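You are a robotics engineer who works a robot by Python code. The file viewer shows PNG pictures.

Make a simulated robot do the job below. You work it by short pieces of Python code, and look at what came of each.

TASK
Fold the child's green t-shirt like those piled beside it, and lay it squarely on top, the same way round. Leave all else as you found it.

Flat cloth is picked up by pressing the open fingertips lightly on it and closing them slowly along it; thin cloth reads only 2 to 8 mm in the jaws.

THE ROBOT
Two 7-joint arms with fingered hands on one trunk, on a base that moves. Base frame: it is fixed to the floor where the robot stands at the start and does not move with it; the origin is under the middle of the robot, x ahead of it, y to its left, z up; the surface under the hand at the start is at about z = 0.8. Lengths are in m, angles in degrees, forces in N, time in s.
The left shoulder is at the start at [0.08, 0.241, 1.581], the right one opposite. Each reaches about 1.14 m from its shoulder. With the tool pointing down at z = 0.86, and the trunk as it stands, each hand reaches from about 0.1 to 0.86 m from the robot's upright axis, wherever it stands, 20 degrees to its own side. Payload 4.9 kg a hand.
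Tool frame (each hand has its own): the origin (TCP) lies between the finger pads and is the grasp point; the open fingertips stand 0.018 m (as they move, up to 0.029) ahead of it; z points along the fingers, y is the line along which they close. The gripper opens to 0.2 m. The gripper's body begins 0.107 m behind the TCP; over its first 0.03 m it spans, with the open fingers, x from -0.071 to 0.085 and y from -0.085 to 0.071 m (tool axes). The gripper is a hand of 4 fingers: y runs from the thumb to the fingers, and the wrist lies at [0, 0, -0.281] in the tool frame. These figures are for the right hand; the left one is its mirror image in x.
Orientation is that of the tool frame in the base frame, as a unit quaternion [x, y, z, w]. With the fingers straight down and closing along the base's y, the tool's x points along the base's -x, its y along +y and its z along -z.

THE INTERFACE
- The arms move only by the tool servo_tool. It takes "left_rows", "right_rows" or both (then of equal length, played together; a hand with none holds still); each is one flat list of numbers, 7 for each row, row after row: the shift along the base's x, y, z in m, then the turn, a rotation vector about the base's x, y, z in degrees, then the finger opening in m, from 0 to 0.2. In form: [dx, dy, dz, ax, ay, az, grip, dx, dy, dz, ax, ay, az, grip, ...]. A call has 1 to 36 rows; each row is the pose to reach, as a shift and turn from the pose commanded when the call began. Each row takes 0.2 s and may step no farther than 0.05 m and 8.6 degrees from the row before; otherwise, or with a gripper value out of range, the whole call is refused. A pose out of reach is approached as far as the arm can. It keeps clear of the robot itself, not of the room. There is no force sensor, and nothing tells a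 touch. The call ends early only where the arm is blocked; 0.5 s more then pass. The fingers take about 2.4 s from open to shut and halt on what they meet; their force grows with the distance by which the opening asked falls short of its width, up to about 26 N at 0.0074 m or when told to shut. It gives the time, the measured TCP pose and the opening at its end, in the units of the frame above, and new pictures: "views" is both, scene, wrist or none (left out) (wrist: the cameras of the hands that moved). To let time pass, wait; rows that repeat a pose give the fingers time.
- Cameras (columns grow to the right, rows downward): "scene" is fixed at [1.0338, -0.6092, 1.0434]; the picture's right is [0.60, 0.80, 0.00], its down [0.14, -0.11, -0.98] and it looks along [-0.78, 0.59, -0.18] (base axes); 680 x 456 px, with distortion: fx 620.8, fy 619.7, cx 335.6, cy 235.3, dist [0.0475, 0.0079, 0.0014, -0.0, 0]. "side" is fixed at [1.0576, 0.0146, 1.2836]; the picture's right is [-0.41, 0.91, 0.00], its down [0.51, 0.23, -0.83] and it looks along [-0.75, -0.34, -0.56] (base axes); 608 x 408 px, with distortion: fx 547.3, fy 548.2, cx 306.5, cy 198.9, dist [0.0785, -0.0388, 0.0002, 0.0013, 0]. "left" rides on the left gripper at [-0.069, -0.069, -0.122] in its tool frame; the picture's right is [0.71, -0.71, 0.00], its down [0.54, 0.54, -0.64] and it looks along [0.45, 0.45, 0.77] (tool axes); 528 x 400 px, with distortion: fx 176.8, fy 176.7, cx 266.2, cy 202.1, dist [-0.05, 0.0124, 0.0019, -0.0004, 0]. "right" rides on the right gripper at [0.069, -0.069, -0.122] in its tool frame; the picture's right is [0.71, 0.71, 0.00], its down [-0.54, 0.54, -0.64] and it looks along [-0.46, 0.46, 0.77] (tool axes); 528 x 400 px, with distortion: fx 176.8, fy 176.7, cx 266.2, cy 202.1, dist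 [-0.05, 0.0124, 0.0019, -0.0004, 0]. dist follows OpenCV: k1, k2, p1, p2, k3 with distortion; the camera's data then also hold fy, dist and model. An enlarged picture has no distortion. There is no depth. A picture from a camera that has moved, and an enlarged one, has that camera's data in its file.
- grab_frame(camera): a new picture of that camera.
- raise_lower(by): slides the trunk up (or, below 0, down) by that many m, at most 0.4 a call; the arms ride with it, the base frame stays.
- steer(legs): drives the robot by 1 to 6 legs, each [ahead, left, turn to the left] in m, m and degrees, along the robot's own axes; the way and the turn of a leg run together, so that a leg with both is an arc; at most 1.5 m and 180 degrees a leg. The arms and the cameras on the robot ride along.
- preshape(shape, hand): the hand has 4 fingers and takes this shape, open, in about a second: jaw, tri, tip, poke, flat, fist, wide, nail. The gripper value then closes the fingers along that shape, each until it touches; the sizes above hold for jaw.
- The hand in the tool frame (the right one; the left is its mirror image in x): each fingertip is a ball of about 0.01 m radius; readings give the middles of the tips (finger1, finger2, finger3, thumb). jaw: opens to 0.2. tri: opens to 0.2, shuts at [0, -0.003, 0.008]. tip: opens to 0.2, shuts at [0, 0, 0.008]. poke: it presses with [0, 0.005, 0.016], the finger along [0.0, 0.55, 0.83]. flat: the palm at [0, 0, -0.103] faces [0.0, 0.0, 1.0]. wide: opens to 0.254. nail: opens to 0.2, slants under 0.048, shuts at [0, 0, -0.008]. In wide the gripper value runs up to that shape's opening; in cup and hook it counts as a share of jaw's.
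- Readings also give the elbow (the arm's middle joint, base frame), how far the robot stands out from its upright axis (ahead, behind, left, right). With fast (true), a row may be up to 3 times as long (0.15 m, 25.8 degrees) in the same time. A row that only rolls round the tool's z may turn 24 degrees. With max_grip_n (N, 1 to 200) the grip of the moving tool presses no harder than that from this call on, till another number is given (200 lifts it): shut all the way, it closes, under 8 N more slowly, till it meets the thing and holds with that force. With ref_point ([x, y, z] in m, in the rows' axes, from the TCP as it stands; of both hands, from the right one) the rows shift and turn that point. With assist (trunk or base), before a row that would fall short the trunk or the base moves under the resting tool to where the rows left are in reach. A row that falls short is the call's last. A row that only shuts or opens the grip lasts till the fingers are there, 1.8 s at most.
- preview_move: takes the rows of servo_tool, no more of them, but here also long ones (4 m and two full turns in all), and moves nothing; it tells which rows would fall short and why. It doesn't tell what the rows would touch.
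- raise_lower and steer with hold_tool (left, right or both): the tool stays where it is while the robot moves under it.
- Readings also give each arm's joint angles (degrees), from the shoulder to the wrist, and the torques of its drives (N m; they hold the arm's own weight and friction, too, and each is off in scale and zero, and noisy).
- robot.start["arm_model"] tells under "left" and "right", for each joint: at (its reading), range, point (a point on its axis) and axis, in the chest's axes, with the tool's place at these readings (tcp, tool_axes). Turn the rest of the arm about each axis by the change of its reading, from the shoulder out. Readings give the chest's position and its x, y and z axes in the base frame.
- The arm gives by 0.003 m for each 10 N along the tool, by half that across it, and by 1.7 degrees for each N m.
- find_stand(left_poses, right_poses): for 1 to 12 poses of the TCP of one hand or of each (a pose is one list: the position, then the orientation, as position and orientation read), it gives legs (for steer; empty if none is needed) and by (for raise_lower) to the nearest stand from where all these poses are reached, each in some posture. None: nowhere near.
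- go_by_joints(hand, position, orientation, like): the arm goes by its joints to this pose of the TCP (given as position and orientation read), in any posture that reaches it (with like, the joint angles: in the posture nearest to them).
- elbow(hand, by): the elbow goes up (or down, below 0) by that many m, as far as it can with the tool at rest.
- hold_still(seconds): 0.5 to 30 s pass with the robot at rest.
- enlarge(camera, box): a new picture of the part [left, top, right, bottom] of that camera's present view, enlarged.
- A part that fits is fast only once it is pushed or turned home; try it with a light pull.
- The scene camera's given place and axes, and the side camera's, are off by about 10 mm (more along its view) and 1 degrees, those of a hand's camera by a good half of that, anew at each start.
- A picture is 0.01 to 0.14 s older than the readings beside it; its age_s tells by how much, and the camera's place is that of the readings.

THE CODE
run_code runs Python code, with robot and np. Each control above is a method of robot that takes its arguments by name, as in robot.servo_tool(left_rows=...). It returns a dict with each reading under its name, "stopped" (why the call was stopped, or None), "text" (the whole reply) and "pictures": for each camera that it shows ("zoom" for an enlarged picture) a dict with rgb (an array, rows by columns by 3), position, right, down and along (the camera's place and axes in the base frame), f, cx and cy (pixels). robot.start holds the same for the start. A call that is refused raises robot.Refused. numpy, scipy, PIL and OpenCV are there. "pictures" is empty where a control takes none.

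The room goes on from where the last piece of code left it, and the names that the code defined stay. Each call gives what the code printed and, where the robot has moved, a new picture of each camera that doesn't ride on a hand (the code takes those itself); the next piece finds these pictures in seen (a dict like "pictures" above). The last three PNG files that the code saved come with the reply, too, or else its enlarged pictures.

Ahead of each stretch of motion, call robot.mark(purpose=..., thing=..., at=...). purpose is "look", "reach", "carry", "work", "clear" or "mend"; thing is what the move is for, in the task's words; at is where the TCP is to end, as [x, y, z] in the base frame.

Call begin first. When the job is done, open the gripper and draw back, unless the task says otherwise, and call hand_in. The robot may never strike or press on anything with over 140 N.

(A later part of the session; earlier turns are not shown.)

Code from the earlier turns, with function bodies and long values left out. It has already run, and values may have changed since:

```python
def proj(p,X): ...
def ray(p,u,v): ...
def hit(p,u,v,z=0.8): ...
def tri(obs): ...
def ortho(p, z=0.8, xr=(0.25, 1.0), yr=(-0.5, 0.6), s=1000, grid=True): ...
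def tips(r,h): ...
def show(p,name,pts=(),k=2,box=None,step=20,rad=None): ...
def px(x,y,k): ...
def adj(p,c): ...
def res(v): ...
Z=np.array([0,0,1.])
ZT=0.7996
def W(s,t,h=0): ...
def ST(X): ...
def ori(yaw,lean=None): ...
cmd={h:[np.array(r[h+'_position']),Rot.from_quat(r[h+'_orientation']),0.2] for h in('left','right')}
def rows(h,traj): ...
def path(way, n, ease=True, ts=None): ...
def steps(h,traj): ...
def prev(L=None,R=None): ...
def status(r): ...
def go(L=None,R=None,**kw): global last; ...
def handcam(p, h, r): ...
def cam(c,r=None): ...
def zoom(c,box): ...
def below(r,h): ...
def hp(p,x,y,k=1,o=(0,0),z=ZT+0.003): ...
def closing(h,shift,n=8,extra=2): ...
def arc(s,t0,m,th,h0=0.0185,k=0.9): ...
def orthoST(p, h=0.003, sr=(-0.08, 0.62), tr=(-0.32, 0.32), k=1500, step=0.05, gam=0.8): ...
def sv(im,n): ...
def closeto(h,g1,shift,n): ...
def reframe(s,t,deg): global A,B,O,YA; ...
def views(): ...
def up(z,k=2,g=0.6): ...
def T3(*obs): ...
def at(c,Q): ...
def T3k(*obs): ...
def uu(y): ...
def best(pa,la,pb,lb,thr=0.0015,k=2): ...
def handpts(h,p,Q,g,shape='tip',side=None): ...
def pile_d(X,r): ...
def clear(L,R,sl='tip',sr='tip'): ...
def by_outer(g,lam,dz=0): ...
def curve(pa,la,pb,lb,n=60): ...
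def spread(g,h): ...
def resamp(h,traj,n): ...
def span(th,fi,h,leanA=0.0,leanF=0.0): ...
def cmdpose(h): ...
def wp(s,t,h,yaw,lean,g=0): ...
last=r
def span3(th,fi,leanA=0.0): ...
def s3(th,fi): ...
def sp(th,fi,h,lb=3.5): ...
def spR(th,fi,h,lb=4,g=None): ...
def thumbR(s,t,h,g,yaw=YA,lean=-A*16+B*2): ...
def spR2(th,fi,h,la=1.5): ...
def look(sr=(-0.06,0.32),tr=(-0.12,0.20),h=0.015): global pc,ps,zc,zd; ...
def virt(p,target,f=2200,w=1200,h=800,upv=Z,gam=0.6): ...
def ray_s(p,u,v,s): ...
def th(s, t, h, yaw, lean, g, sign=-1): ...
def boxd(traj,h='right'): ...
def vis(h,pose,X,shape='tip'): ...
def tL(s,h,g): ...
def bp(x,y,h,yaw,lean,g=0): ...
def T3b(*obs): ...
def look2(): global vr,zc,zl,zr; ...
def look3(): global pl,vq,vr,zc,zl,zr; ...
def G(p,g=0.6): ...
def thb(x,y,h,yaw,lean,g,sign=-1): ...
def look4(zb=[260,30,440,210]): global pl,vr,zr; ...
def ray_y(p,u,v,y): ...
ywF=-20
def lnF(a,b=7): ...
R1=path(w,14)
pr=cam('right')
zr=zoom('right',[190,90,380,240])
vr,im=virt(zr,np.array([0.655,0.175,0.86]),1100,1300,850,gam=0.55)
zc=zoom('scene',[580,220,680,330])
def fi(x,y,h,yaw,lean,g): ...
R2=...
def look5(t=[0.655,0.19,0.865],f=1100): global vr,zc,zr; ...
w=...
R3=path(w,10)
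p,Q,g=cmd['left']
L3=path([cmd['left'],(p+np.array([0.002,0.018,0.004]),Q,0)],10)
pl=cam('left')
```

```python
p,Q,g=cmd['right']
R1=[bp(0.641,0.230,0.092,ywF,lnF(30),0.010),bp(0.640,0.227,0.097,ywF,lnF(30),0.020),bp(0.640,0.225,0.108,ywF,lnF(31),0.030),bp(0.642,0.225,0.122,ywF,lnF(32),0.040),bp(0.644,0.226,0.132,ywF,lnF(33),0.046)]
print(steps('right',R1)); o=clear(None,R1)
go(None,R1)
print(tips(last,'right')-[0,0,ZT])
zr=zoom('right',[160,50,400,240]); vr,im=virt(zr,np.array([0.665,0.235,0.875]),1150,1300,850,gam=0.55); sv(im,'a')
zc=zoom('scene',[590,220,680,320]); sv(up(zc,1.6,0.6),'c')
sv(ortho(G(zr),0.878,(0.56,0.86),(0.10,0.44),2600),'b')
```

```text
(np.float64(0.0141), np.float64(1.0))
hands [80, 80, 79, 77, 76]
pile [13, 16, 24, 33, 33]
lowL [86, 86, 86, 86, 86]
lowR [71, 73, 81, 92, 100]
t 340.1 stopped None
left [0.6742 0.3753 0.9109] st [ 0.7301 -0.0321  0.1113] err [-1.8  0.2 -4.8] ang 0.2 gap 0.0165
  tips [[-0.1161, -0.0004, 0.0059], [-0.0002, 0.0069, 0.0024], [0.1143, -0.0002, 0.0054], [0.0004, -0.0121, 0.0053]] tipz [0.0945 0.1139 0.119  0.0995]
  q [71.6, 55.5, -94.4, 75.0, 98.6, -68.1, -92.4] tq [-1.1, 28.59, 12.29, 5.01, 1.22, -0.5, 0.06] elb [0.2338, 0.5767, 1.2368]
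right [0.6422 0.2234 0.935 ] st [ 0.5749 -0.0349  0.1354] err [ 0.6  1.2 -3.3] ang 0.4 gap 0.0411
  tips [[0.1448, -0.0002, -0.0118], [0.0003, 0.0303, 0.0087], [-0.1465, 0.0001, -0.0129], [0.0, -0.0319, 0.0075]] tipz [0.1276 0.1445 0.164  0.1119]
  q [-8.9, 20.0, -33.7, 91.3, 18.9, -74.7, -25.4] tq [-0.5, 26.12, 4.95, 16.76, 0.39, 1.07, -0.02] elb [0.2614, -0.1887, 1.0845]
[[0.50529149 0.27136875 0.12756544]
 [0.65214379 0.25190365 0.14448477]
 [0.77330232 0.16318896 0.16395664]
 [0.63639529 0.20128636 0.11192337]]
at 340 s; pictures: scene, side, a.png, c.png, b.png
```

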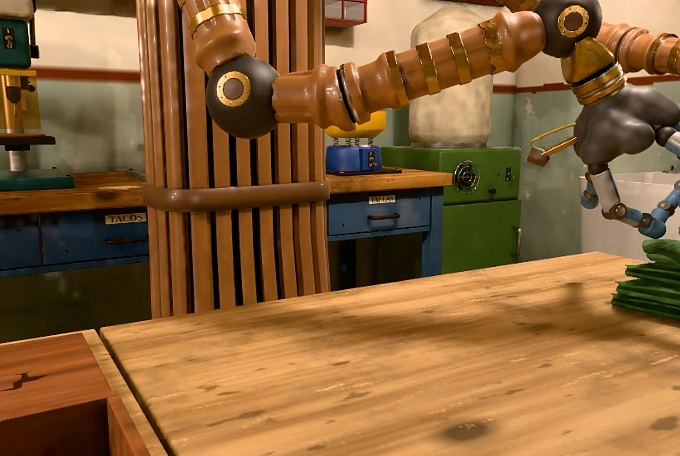

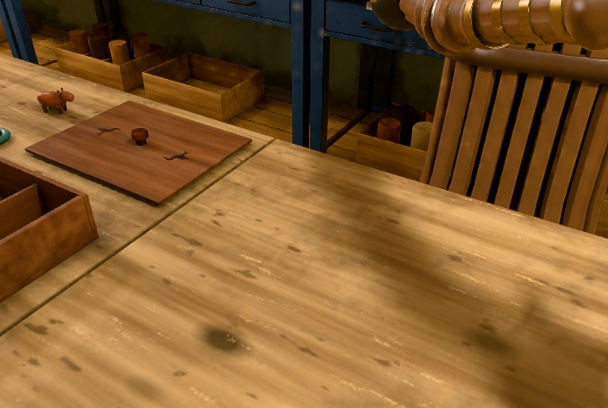

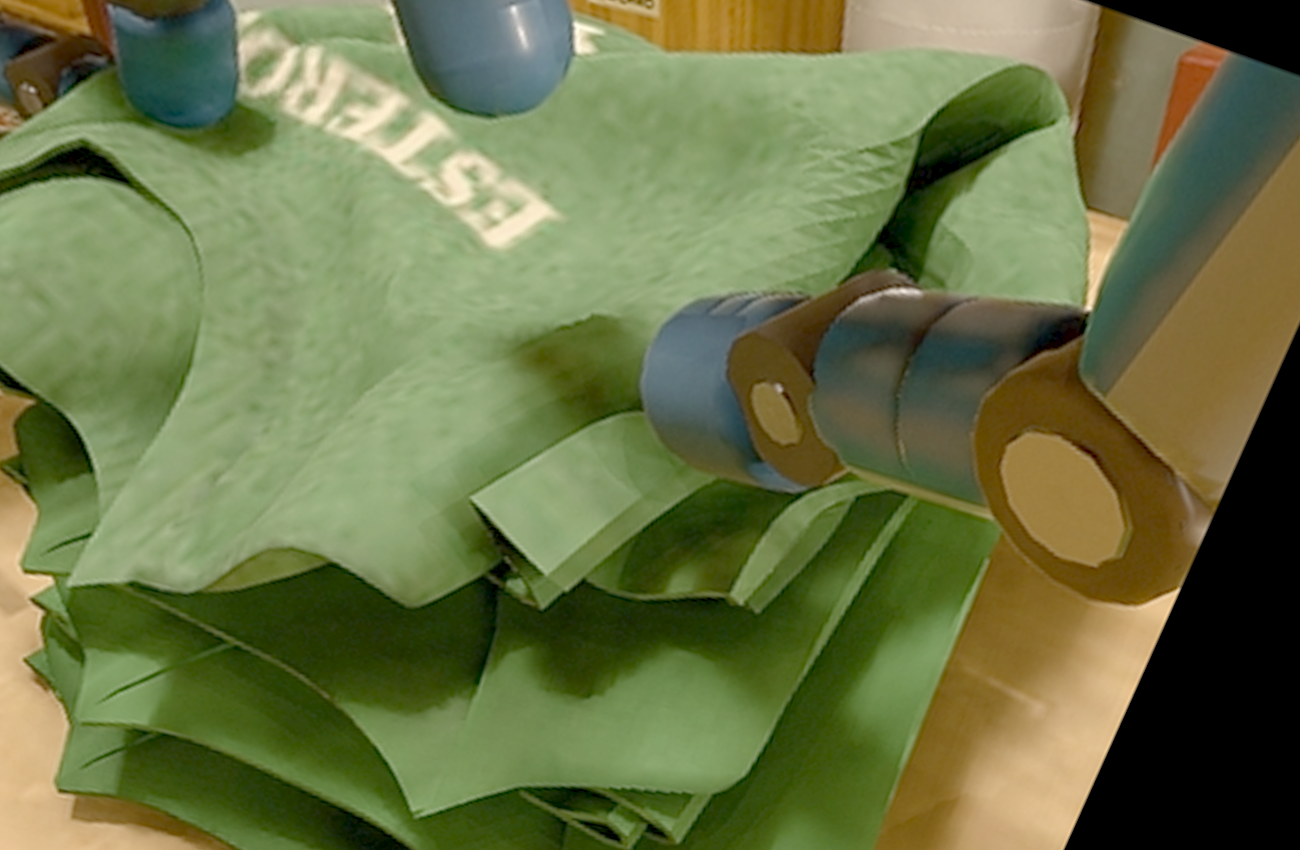

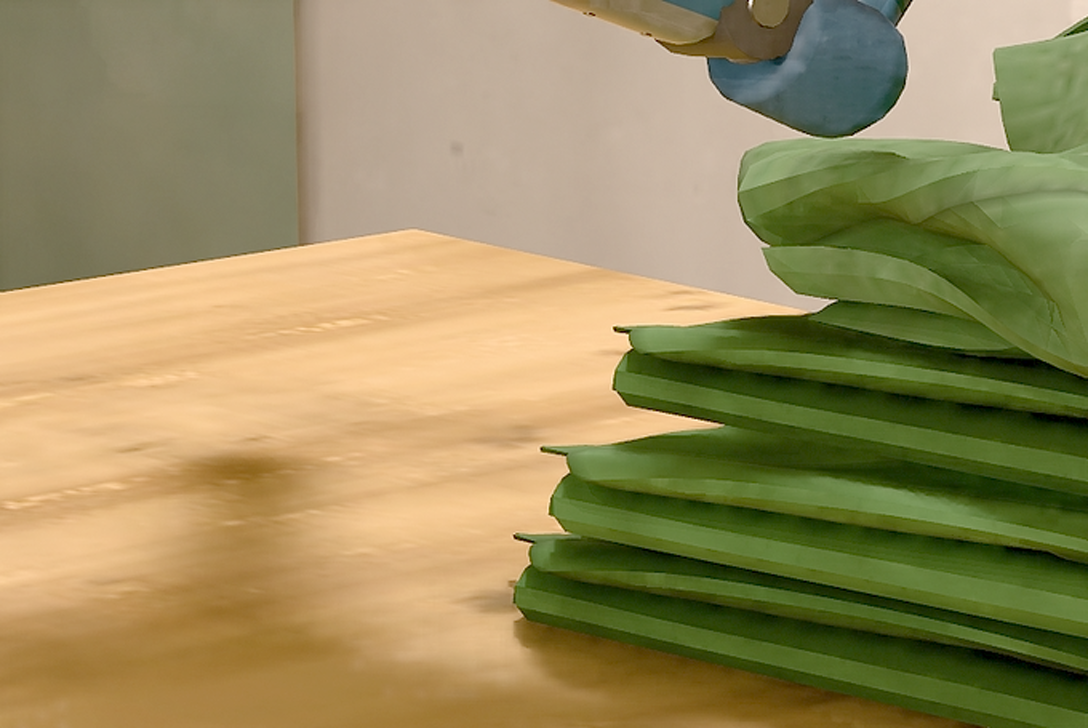

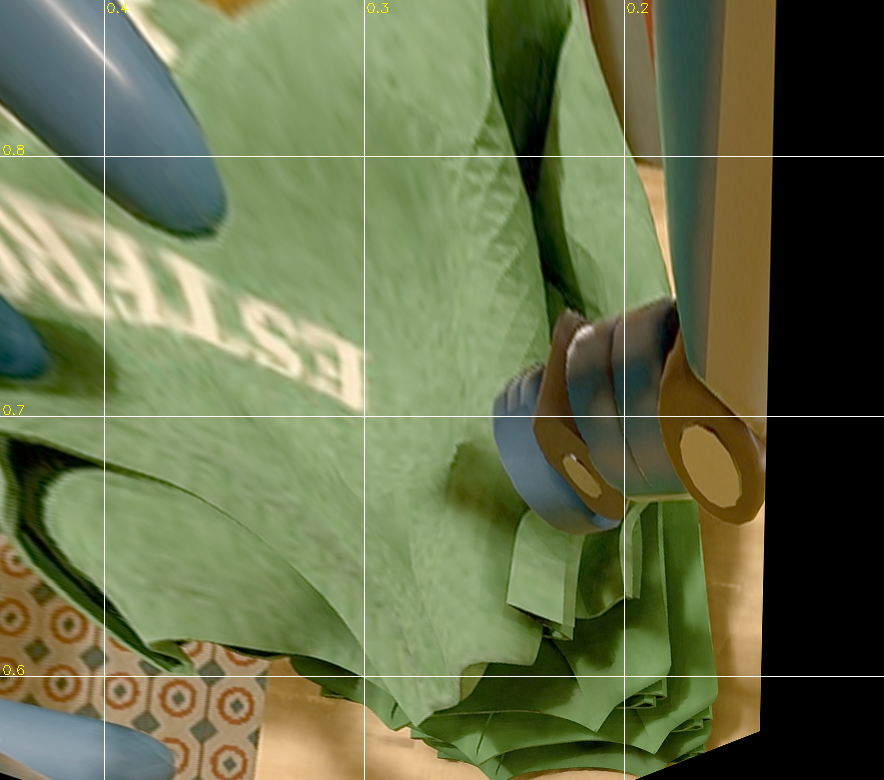

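```python
zl=zoom('left',[165,45,365,245]); vq,im=virt(zl,np.array([0.67,0.34,0.87]),1150,1300,850,gam=0.5); sv(im,'a')
zr2=zoom('right',[230,60,370,180]); vr2,im=virt(zr2,np.array([0.62,0.255,0.875]),1900,1300,850,gam=0.55); sv(im,'b')
zc=zoom('scene',[620,225,680,285]); sv(up(zc,1.6,0.6),'c')
print(zl['position'],zr2['position'])
```

```text
[0.58404777 0.49804081 0.95061105] [0.522304   0.14185102 0.98926949]
at 340 s; pictures: a.png, b.png, c.png
```

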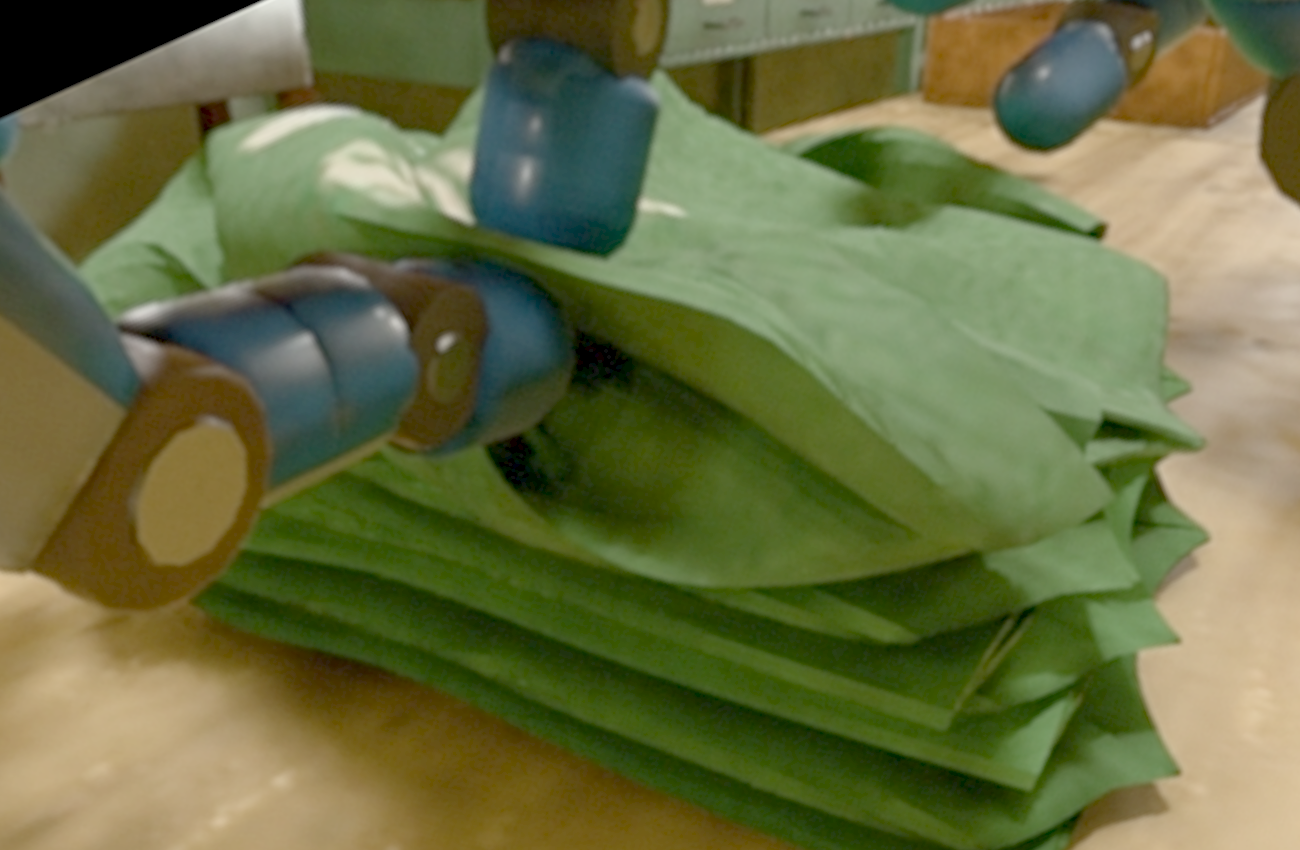

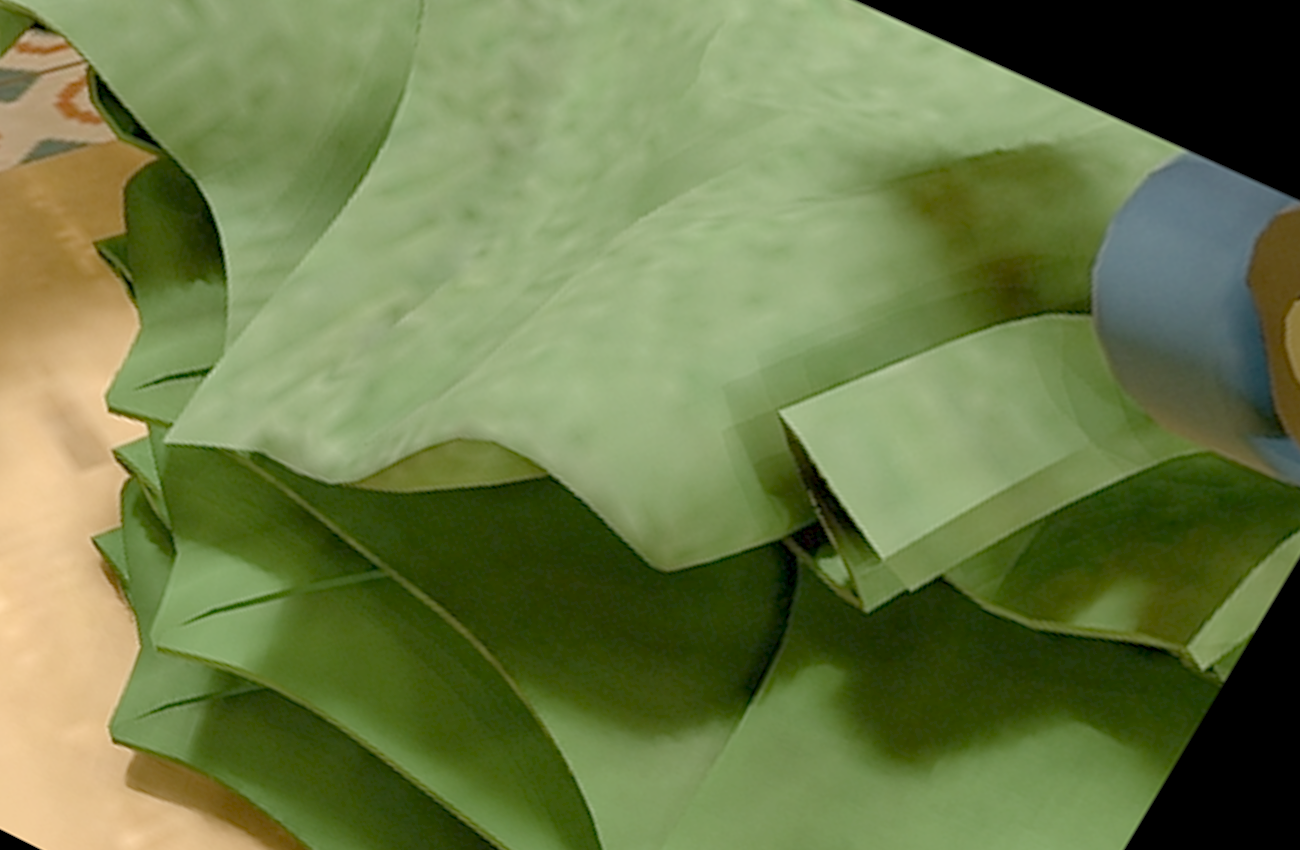

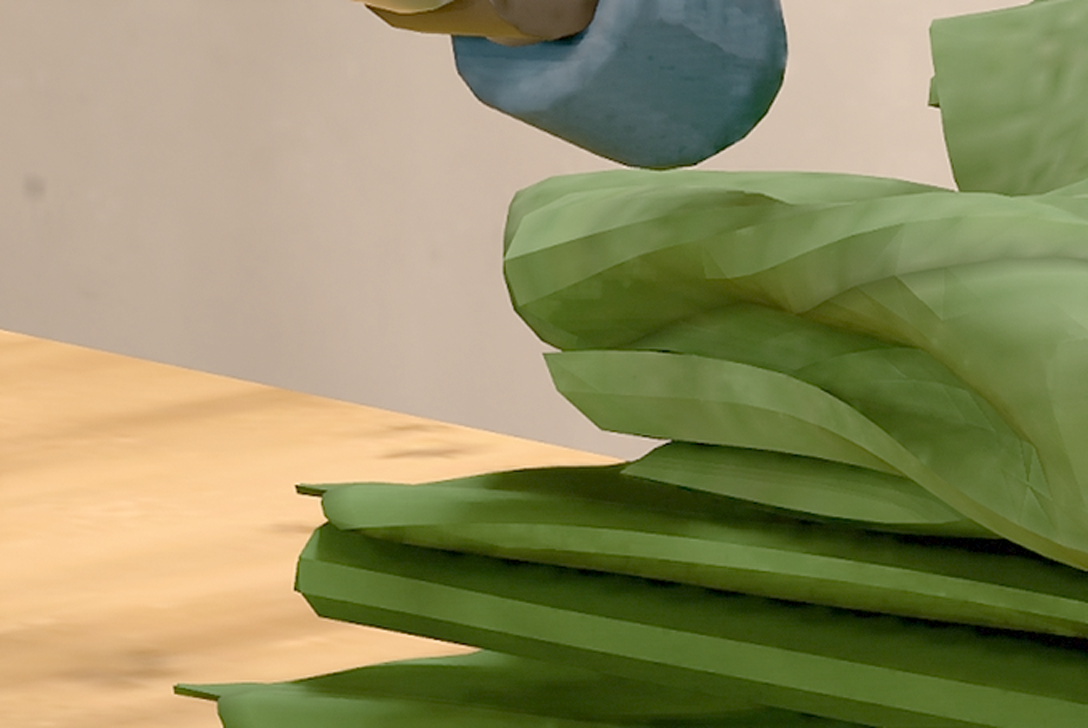

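```python
for nm,o in dict(neckR=((vr2,165,441,1),(vq,1203,445,1)),sh=((vr2,665,570,1),(vq,1165,330,1)),sh2=((vr2,665,570,1),(vq,1167,385,1)),arch=((vr2,470,438,1),(vq,1165,275,1)),seamTop=((vr2,780,410,1),(vq,1102,223,1)),
   shS=((vr2,665,570,1),(zc,545,345,1.6)),shS2=((vr2,665,570,1),(zc,505,262,1.6)),archS=((vr2,470,438,1),(zc,548,177,1.6)),pileN=((vr2,157,650,1),(vq,1180,641,1)),neckL=((vr,0,175,1),(vq,1112,497,1))).items():
    print(nm,T3b(*o))
for z in (0.06,0.07,0.08,0.09): print(z,[ (hit(vr2,u,v,ZT+z)[:2]).round(3).tolist() for u,v in ((165,441),(350,485),(470,438),(665,570),(790,530),(900,200))])
```

```text
neckR (array([0.5864, 0.2946, 0.0669]), [0.0004, 0.0004])
sh (array([0.6031, 0.2393, 0.0715]), [0.0054, 0.0054])
sh2 (array([0.6039, 0.245 , 0.0637]), [0.0096, 0.0096])
arch (array([0.5992, 0.2553, 0.0845]), [0.0005, 0.0005])
seamTop (array([0.6163, 0.2345, 0.0896]), [0.0012, 0.0012])
shS (array([0.6092, 0.2407, 0.07  ]), [0.0016, 0.0016])
shS2 (array([0.605 , 0.2356, 0.0783]), [0.0001, 0.0001])
archS (array([0.599 , 0.2556, 0.0846]), [0.0004, 0.0004])
pileN (array([0.5835, 0.3025, 0.0323]), [0.0006, 0.0006])
neckL (array([0.6106, 0.3598, 0.0976]), [0.0205, 0.0205])
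0.06 [[0.59, 0.303], [0.602, 0.283], [0.616, 0.282], [0.618, 0.251], [0.632, 0.247], [0.691, 0.286]]
0.07 [[0.585, 0.291], [0.596, 0.272], [0.609, 0.271], [0.611, 0.242], [0.624, 0.239], [0.678, 0.275]]
0.08 [[0.58, 0.278], [0.589, 0.262], [0.602, 0.26], [0.604, 0.234], [0.615, 0.231], [0.665, 0.264]]
0.09 [[0.575, 0.266], [0.583, 0.251], [0.595, 0.249], [0.596, 0.226], [0.607, 0.223], [0.652, 0.253]]
at 340 s; pictures: none, as the robot has not moved
```

```python
ywS=-35; dS=np.array([np.sin(np.radians(35)),np.cos(np.radians(35)),0]); eS=np.array([dS[1],-dS[0],0])
def lnS(a,b=13): return -a*dS-b*eS
w=[cmd['right'],thb(0.598,0.205,0.108,-30,lnS(35,11),0.044),thb(0.584,0.220,0.078,ywS,lnS(37),0.042),thb(0.595,0.236,0.0715,ywS,lnS(37),0.042),thb(0.610,0.256,0.0715,ywS,lnS(37),0.042)]
R1=path(w,13)
R2=[thb(0.611,0.257,0.073,ywS,lnS(37),0.030),thb(0.612,0.258,0.075,ywS,lnS(37),0.018),thb(0.612,0.258,0.077,ywS,lnS(37),0.007),thb(0.612,0.258,0.078,ywS,lnS(37),0.0)]
print(steps('right',R1+R2)); o=clear(None,R1+R2); prev(None,R1+R2)
print([ (r[0]+r[1].apply([0,0.01+r[2]/2,0.008])-[0,0,ZT]).round(3).tolist() for r in R1[-6:]+R2])
print([ (R2[-1][0]+R2[-1][1].apply([sx*0.116,0,0.006])-[0,0,ZT]).round(3).tolist() for sx in (-1,1)])
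```

```text
(np.float64(0.0182), np.float64(2.6))
hands [77, 78, 79, 80, 77, 75, 73, 72, 68, 58, 49, 42, 36, 38, 41, 44, 31]
pile [33, 33, 33, 33, 33, 33, 32, 16, 5, 0, 0, 0, 0, 2, 4, 6, 7]
lowL [86, 86, 86, 86, 86, 86, 86, 86, 86, 86, 86, 86, 86, 86, 86, 86, 86]
lowR [100, 100, 99, 98, 97, 95, 89, 73, 63, 58, 57, 57, 57, 59, 58, 57, 48]
every row is in reach
right fingertips at the last pose, as now bent (base frame): [[0.496, 0.348, 0.865], [0.628, 0.286, 0.898], [0.716, 0.167, 0.927], [0.603, 0.244, 0.861]]
[[0.611, 0.258, 0.124], [0.609, 0.265, 0.114], [0.617, 0.276, 0.109], [0.624, 0.285, 0.108], [0.63, 0.293, 0.108], [0.635, 0.299, 0.108], [0.631, 0.292, 0.103], [0.627, 0.284, 0.098], [0.623, 0.277, 0.093], [0.62, 0.272, 0.09]]
[[0.703, 0.193, 0.11], [0.527, 0.336, 0.061]]
at 340 s; pictures: scene, side
```

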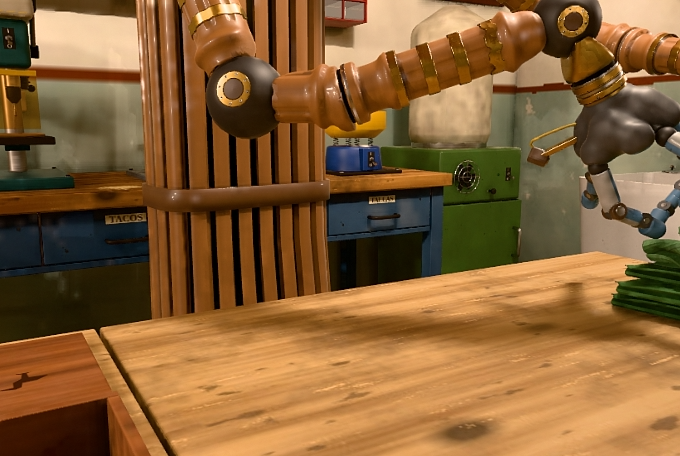

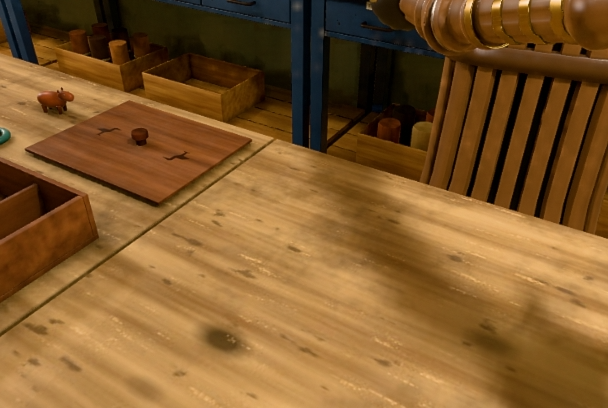

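```python
R1=[(p+Z*0.001*min(1,i/6),Q,g) for i,(p,Q,g) in enumerate(R1)]
robot.mark(purpose='mend',thing="green t-shirt (right shoulder of the top half)",at=[float(x) for x in R2[-1][0]])
go(None,R1+R2)
print(tips(last,'right')-[0,0,ZT])
zr=zoom('right',[160,50,400,240]); vr,im=virt(zr,np.array([0.63,0.26,0.872]),1000,1300,850,gam=0.55); sv(im,'a')
zc=zoom('scene',[590,220,680,320]); sv(up(zc,1.6,0.6),'c')
zl=zoom('left',[165,45,365,245]); vq,im=virt(zl,np.array([0.65,0.32,0.87]),1150,1300,850,gam=0.5); sv(im,'b')
```

```text
t 343.9 stopped None
left [0.6741 0.3754 0.911 ] st [ 0.7302 -0.0323  0.1114] err [-1.9  0.3 -4.7] ang 0.2 gap 0.0165
  tips [[-0.1161, -0.0004, 0.0059], [-0.0002, 0.0069, 0.0024], [0.1143, -0.0002, 0.0054], [0.0004, -0.0121, 0.0053]] tipz [0.0946 0.114  0.1191 0.0996]
  q [71.5, 55.5, -94.4, 75.0, 98.6, -68.1, -92.4] tq [-1.48, 27.97, 12.37, 4.72, 1.34, -0.54, 0.03] elb [0.2338, 0.5767, 1.2368]
right [0.6097 0.2626 0.8841] st [ 0.6073 -0.0742  0.0845] err [-2.2  0.6 -5.7] ang 0.3 gap 0.0014
  tips [[0.1448, -0.0002, -0.0118], [0.0, 0.011, 0.0089], [-0.1465, 0.0001, -0.0129], [-0.0003, -0.0106, 0.0075]] tipz [0.063  0.0841 0.1255 0.0725]
  q [-17.2, 15.3, -36.3, 88.5, -4.0, -63.7, 1.1] tq [-0.57, 23.53, 3.62, 16.86, -0.39, 1.01, -0.07] elb [0.2171, -0.1728, 1.0677]
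[[0.49368839 0.34736912 0.06300996]
 [0.61868228 0.27352544 0.08409567]
 [0.71430925 0.1677055  0.12549524]
 [0.60950693 0.25775013 0.07245253]]
at 344 s; pictures: scene, side, a.png, c.png, b.png
```

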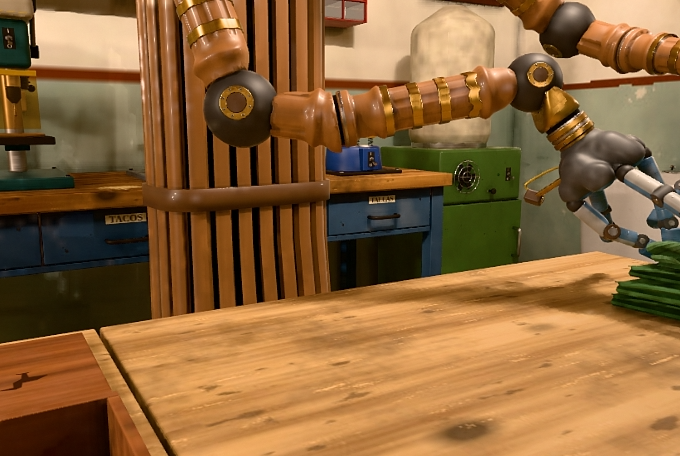

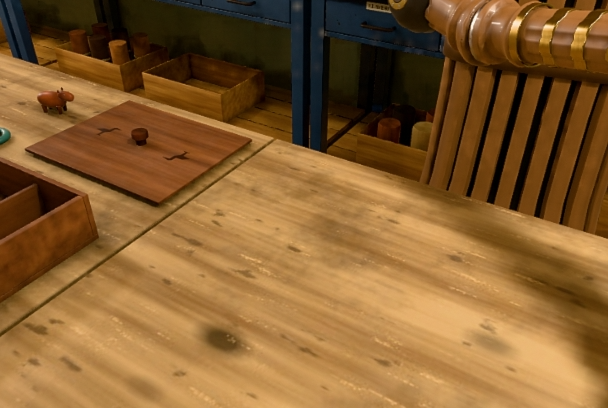

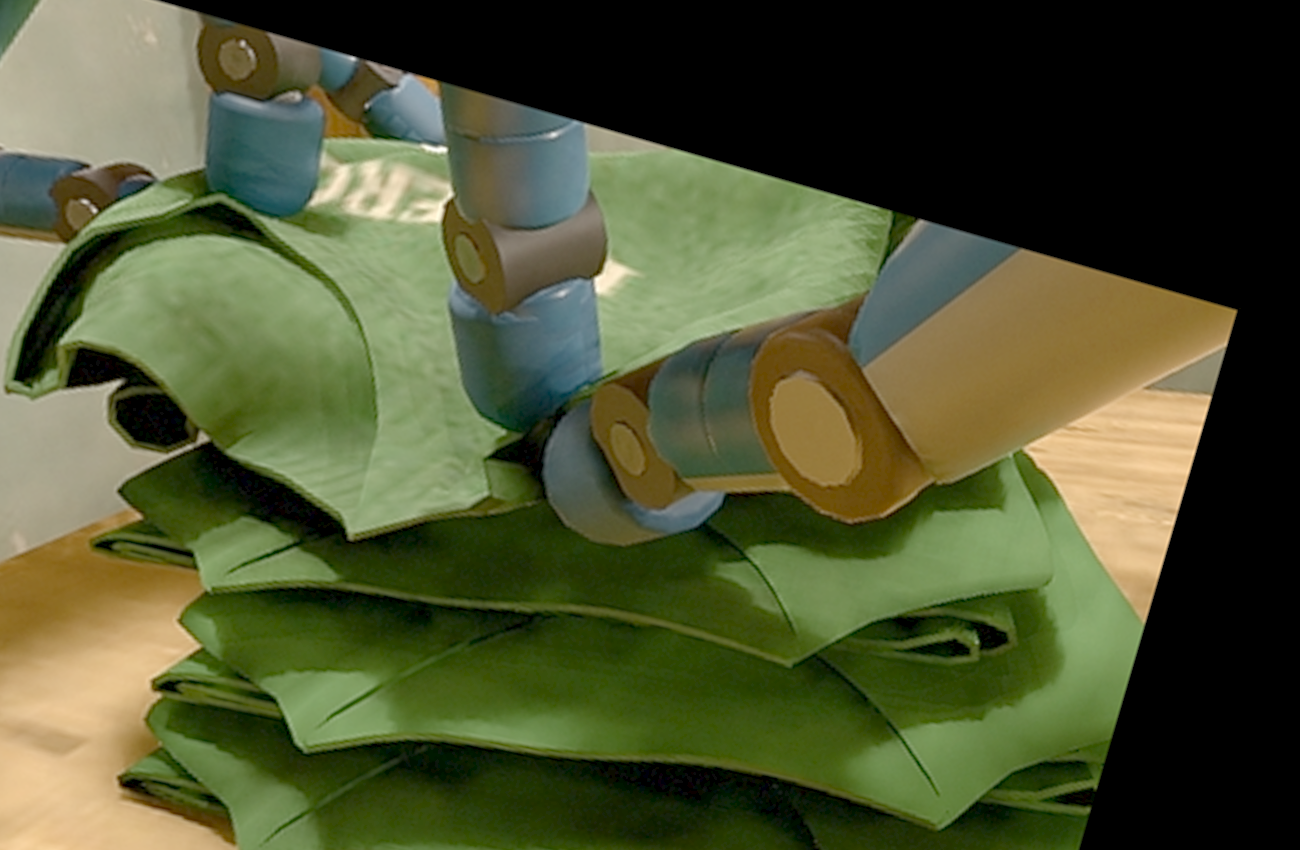

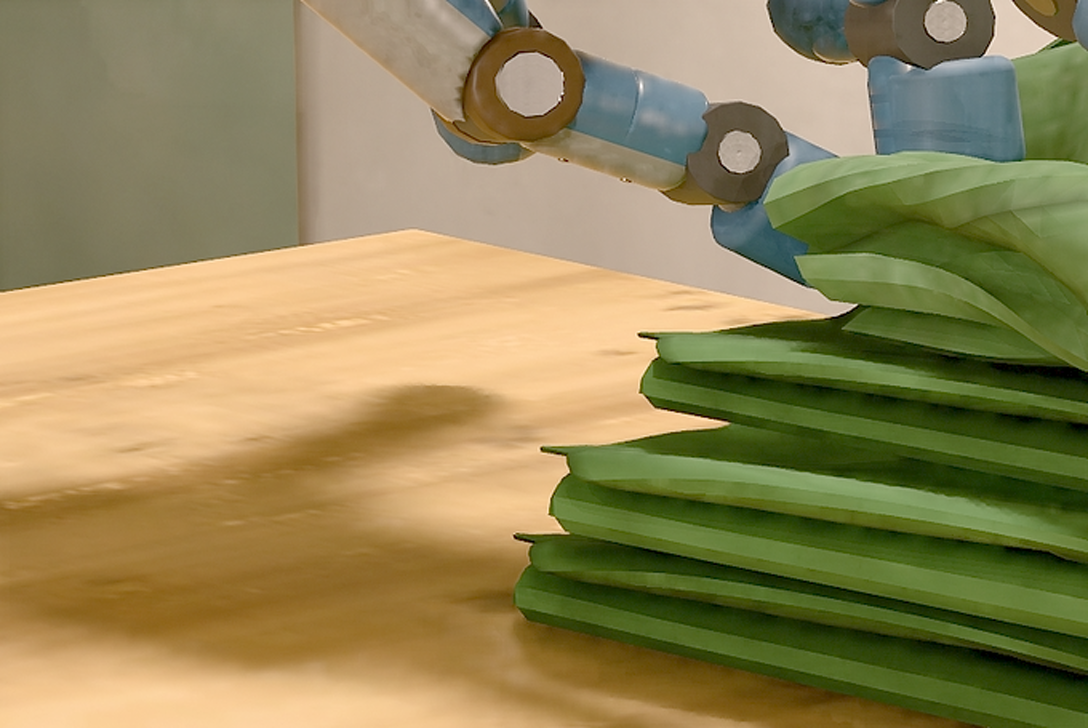

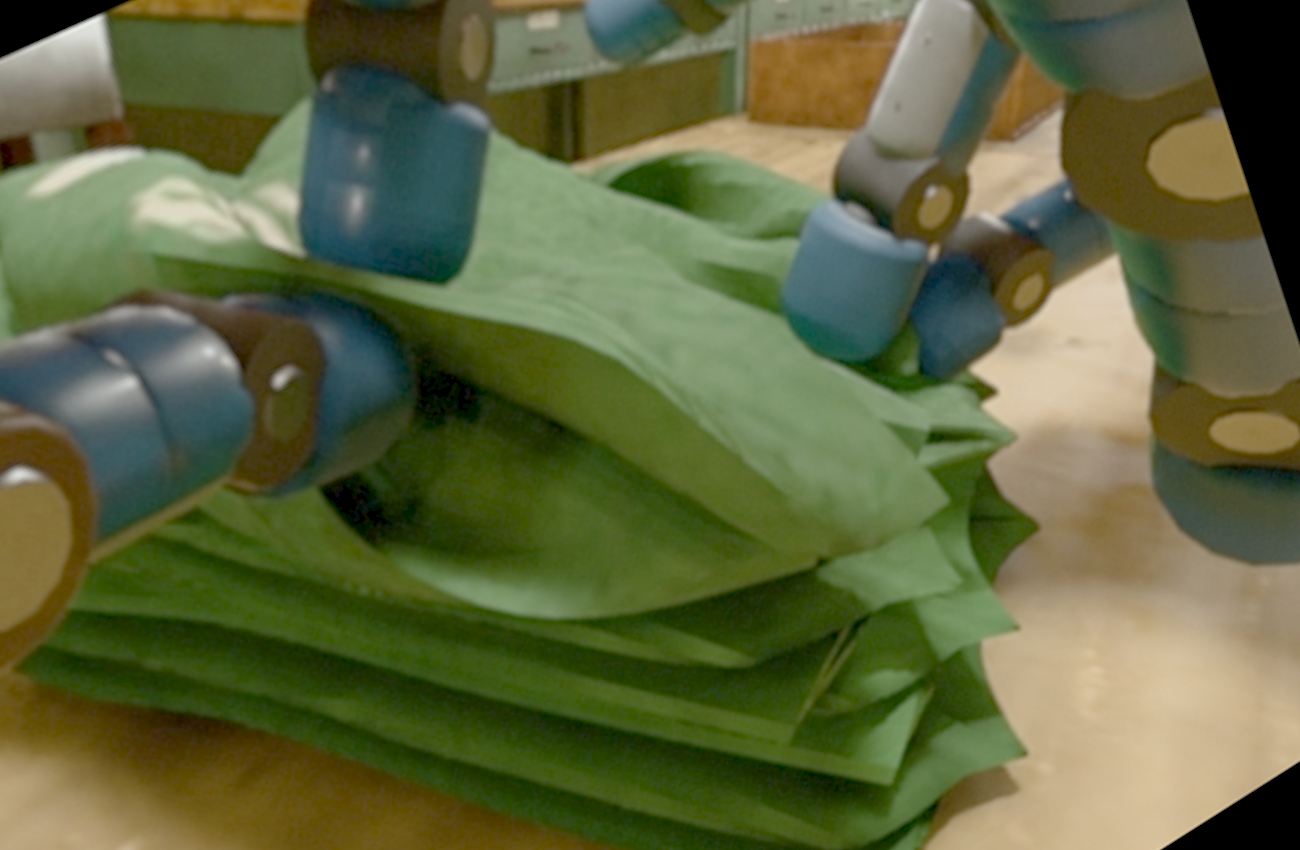

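```python
p,Q,g=cmd['right']
R3=path([cmd['right'],(p+np.array([-0.002,-0.006,0.016]),Q,0),(p+np.array([-0.004,-0.03,0.024]),Q,0),(p+np.array([-0.005,-0.062,0.015]),Q,0)],11)
p,Q,g=cmd['left']
L3=path([cmd['left'],(p+np.array([0,-0.002,0.001]),Q,0),(p+np.array([-0.001,-0.018,0.001]),Q,0),(p+np.array([-0.002,-0.044,-0.004]),Q,0)],11,ts=[0,0.017,0.042,0.075])
o=clear(L3,R3)
go(L3,R3)
print(tips(last,'right')-[0,0,ZT])
def look6(t=[0.65,0.25,0.872],f=1000):
    global zr,vr,zc,zl,vq
    zr=zoom('right',[160,40,420,240]); vr,im=virt(zr,np.array(t),f,1300,850,gam=0.55); sv(im,'a')
    zc=zoom('scene',[590,220,680,320]); sv(up(zc,1.6,0.6),'c')
    zl=zoom('left',[155,35,375,255]); vq,im=virt(zl,np.array([0.67,0.32,0.87]),1050,1300,850,gam=0.5); sv(im,'b')
look6()
```

```text
hands [29, 27, 27, 27, 28, 30, 31, 32, 33, 34, 35]
pile [12, 18, 23, 26, 29, 30, 30, 29, 27, 24, 22]
lowL [87, 87, 87, 87, 87, 87, 87, 86, 85, 83, 82]
lowR [53, 59, 64, 68, 71, 72, 72, 71, 68, 66, 63]
t 346.9 stopped None
left [0.6734 0.3323 0.9071] st [ 0.6878 -0.0248  0.1075] err [-0.6  1.2 -4.6] ang 0.2 gap 0.0165
  tips [[-0.1161, -0.0004, 0.0059], [-0.0002, 0.0069, 0.0024], [0.1143, -0.0002, 0.0054], [0.0004, -0.0121, 0.0053]] tipz [0.0908 0.1101 0.1151 0.0957]
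  q [70.9, 54.4, -96.0, 79.0, 96.1, -65.4, -87.7] tq [-1.06, 26.58, 12.08, 5.48, 1.23, -0.34, 0.07] elb [0.2328, 0.5695, 1.2278]
right [0.6055 0.1997 0.8999] st [ 0.5447 -0.0665  0.1003] err [-1.4 -0.3 -4.9] ang 0.3 gap 0.0
  tips [[0.1167, -0.0007, 0.0055], [0.0004, 0.0107, 0.0124], [-0.1158, -0.0009, 0.0068], [-0.0001, -0.008, 0.0092]] tipz [0.0708 0.0969 0.1191 0.0884]
  q [-11.3, 8.3, -34.0, 98.0, -2.7, -66.2, -8.1] tq [0.03, 19.91, 2.73, 17.71, -0.31, 1.09, -0.03] elb [0.1695, -0.2005, 1.0539]
[[0.51956572 0.27314593 0.07079365]
 [0.61586351 0.21193147 0.09692381]
 [0.69642973 0.13016868 0.11911143]
 [0.6070916  0.19740096 0.08843277]]
at 347 s; pictures: scene, side, a.png, c.png, b.png
```

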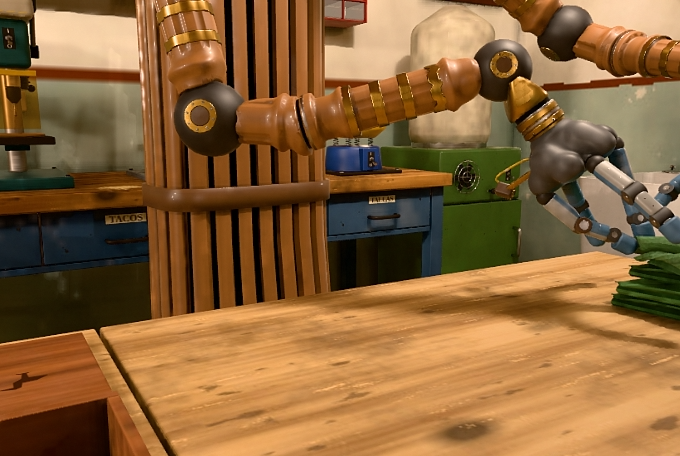

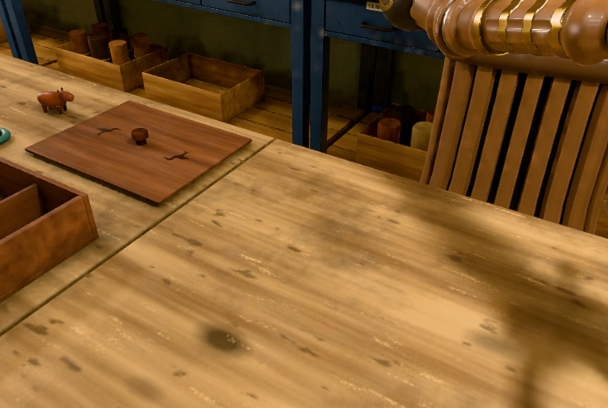

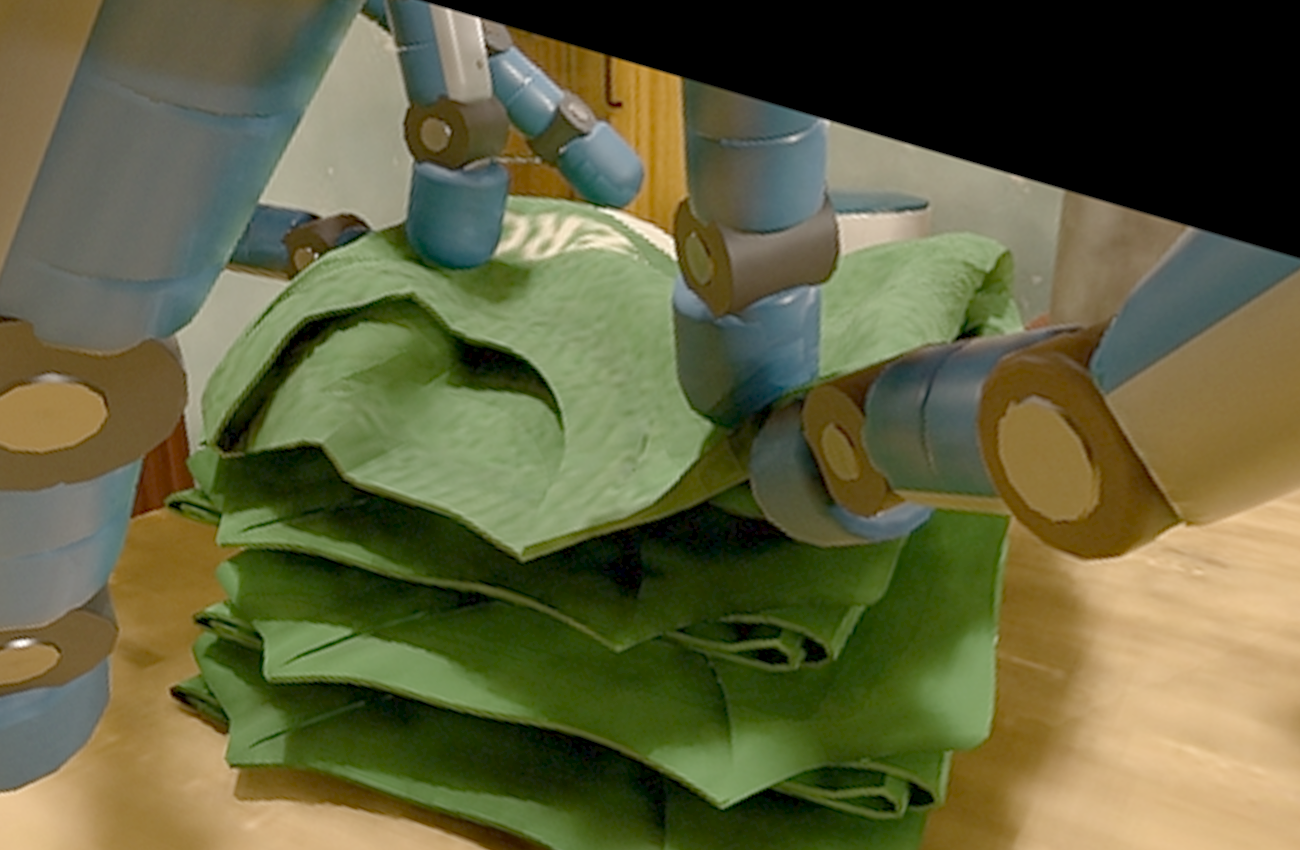

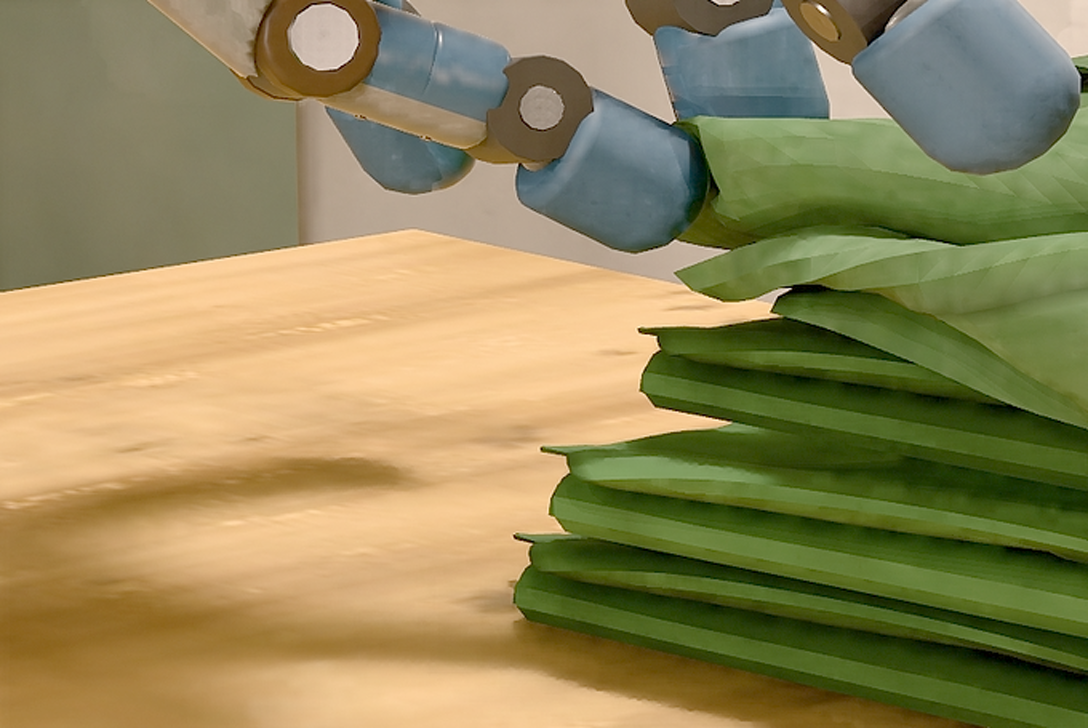

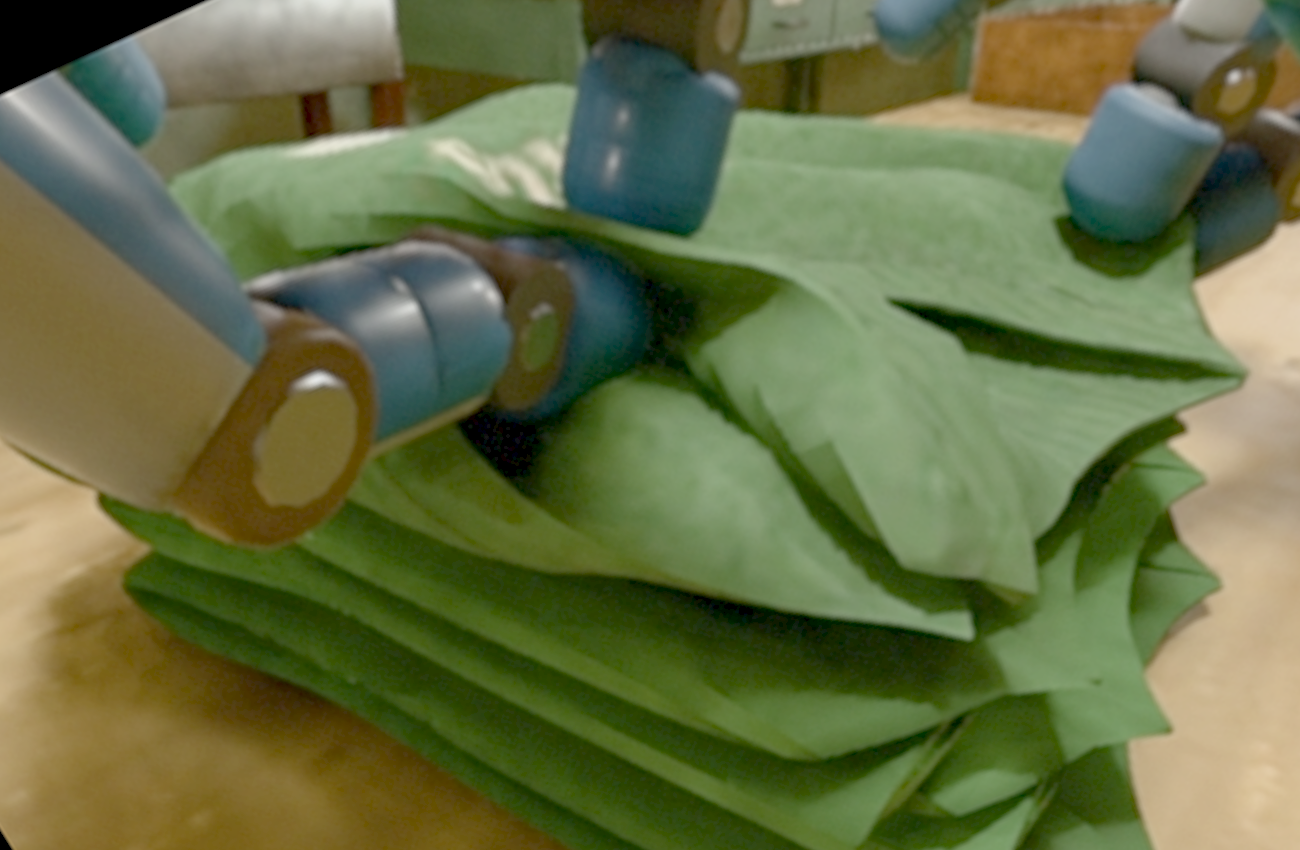

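```python
for nm,o in dict(neckR=((vr,524,558,1),(vq,1243,376,1)),neckL=((vr,220,452,1),(vq,1035,593,1)),pileNL=((vr,222,544,1),(vq,1169,732,1)),pileNR=((vr,620,650,1),(vq,1185,428,1)),p2NL=((vr,268,680,1),(vq,1220,585,1)),
  collarTop=((vr,412,296,1),(vq,890,298,1)),hemR=((vr,712,505,1),(zc,675,272,1.6)),shR=((vr,775,403,1),(zc,678,123,1.6)),pileShR=((vr,868,605,1),(zc,640,329,1.6))).items():
    print(nm,T3b(*o))
sv(ortho(G(zr),0.89,(0.56,0.86),(0.10,0.44),2600),'a')
```

```text
neckR (array([0.5878, 0.241 , 0.069 ]), [0.0009, 0.0009])
neckL (array([0.6033, 0.3307, 0.0678]), [0.0001, 0.0001])
pileNL (array([0.5882, 0.3216, 0.0505]), [0.005, 0.005])
pileNR (array([0.596 , 0.2279, 0.0509]), [0.0007, 0.0007])
p2NL (array([0.5772, 0.2844, 0.0451]), [0.007, 0.007])
collarTop (array([0.6368, 0.3041, 0.0966]), [0.0022, 0.0022])
hemR (array([0.6066, 0.2153, 0.0704]), [0.0047, 0.0047])
shR (array([0.607 , 0.2062, 0.0949]), [0.0007, 0.0007])
pileShR (array([0.612 , 0.1902, 0.06  ]), [0.0003, 0.0003])
at 347 s; pictures: a.png
```

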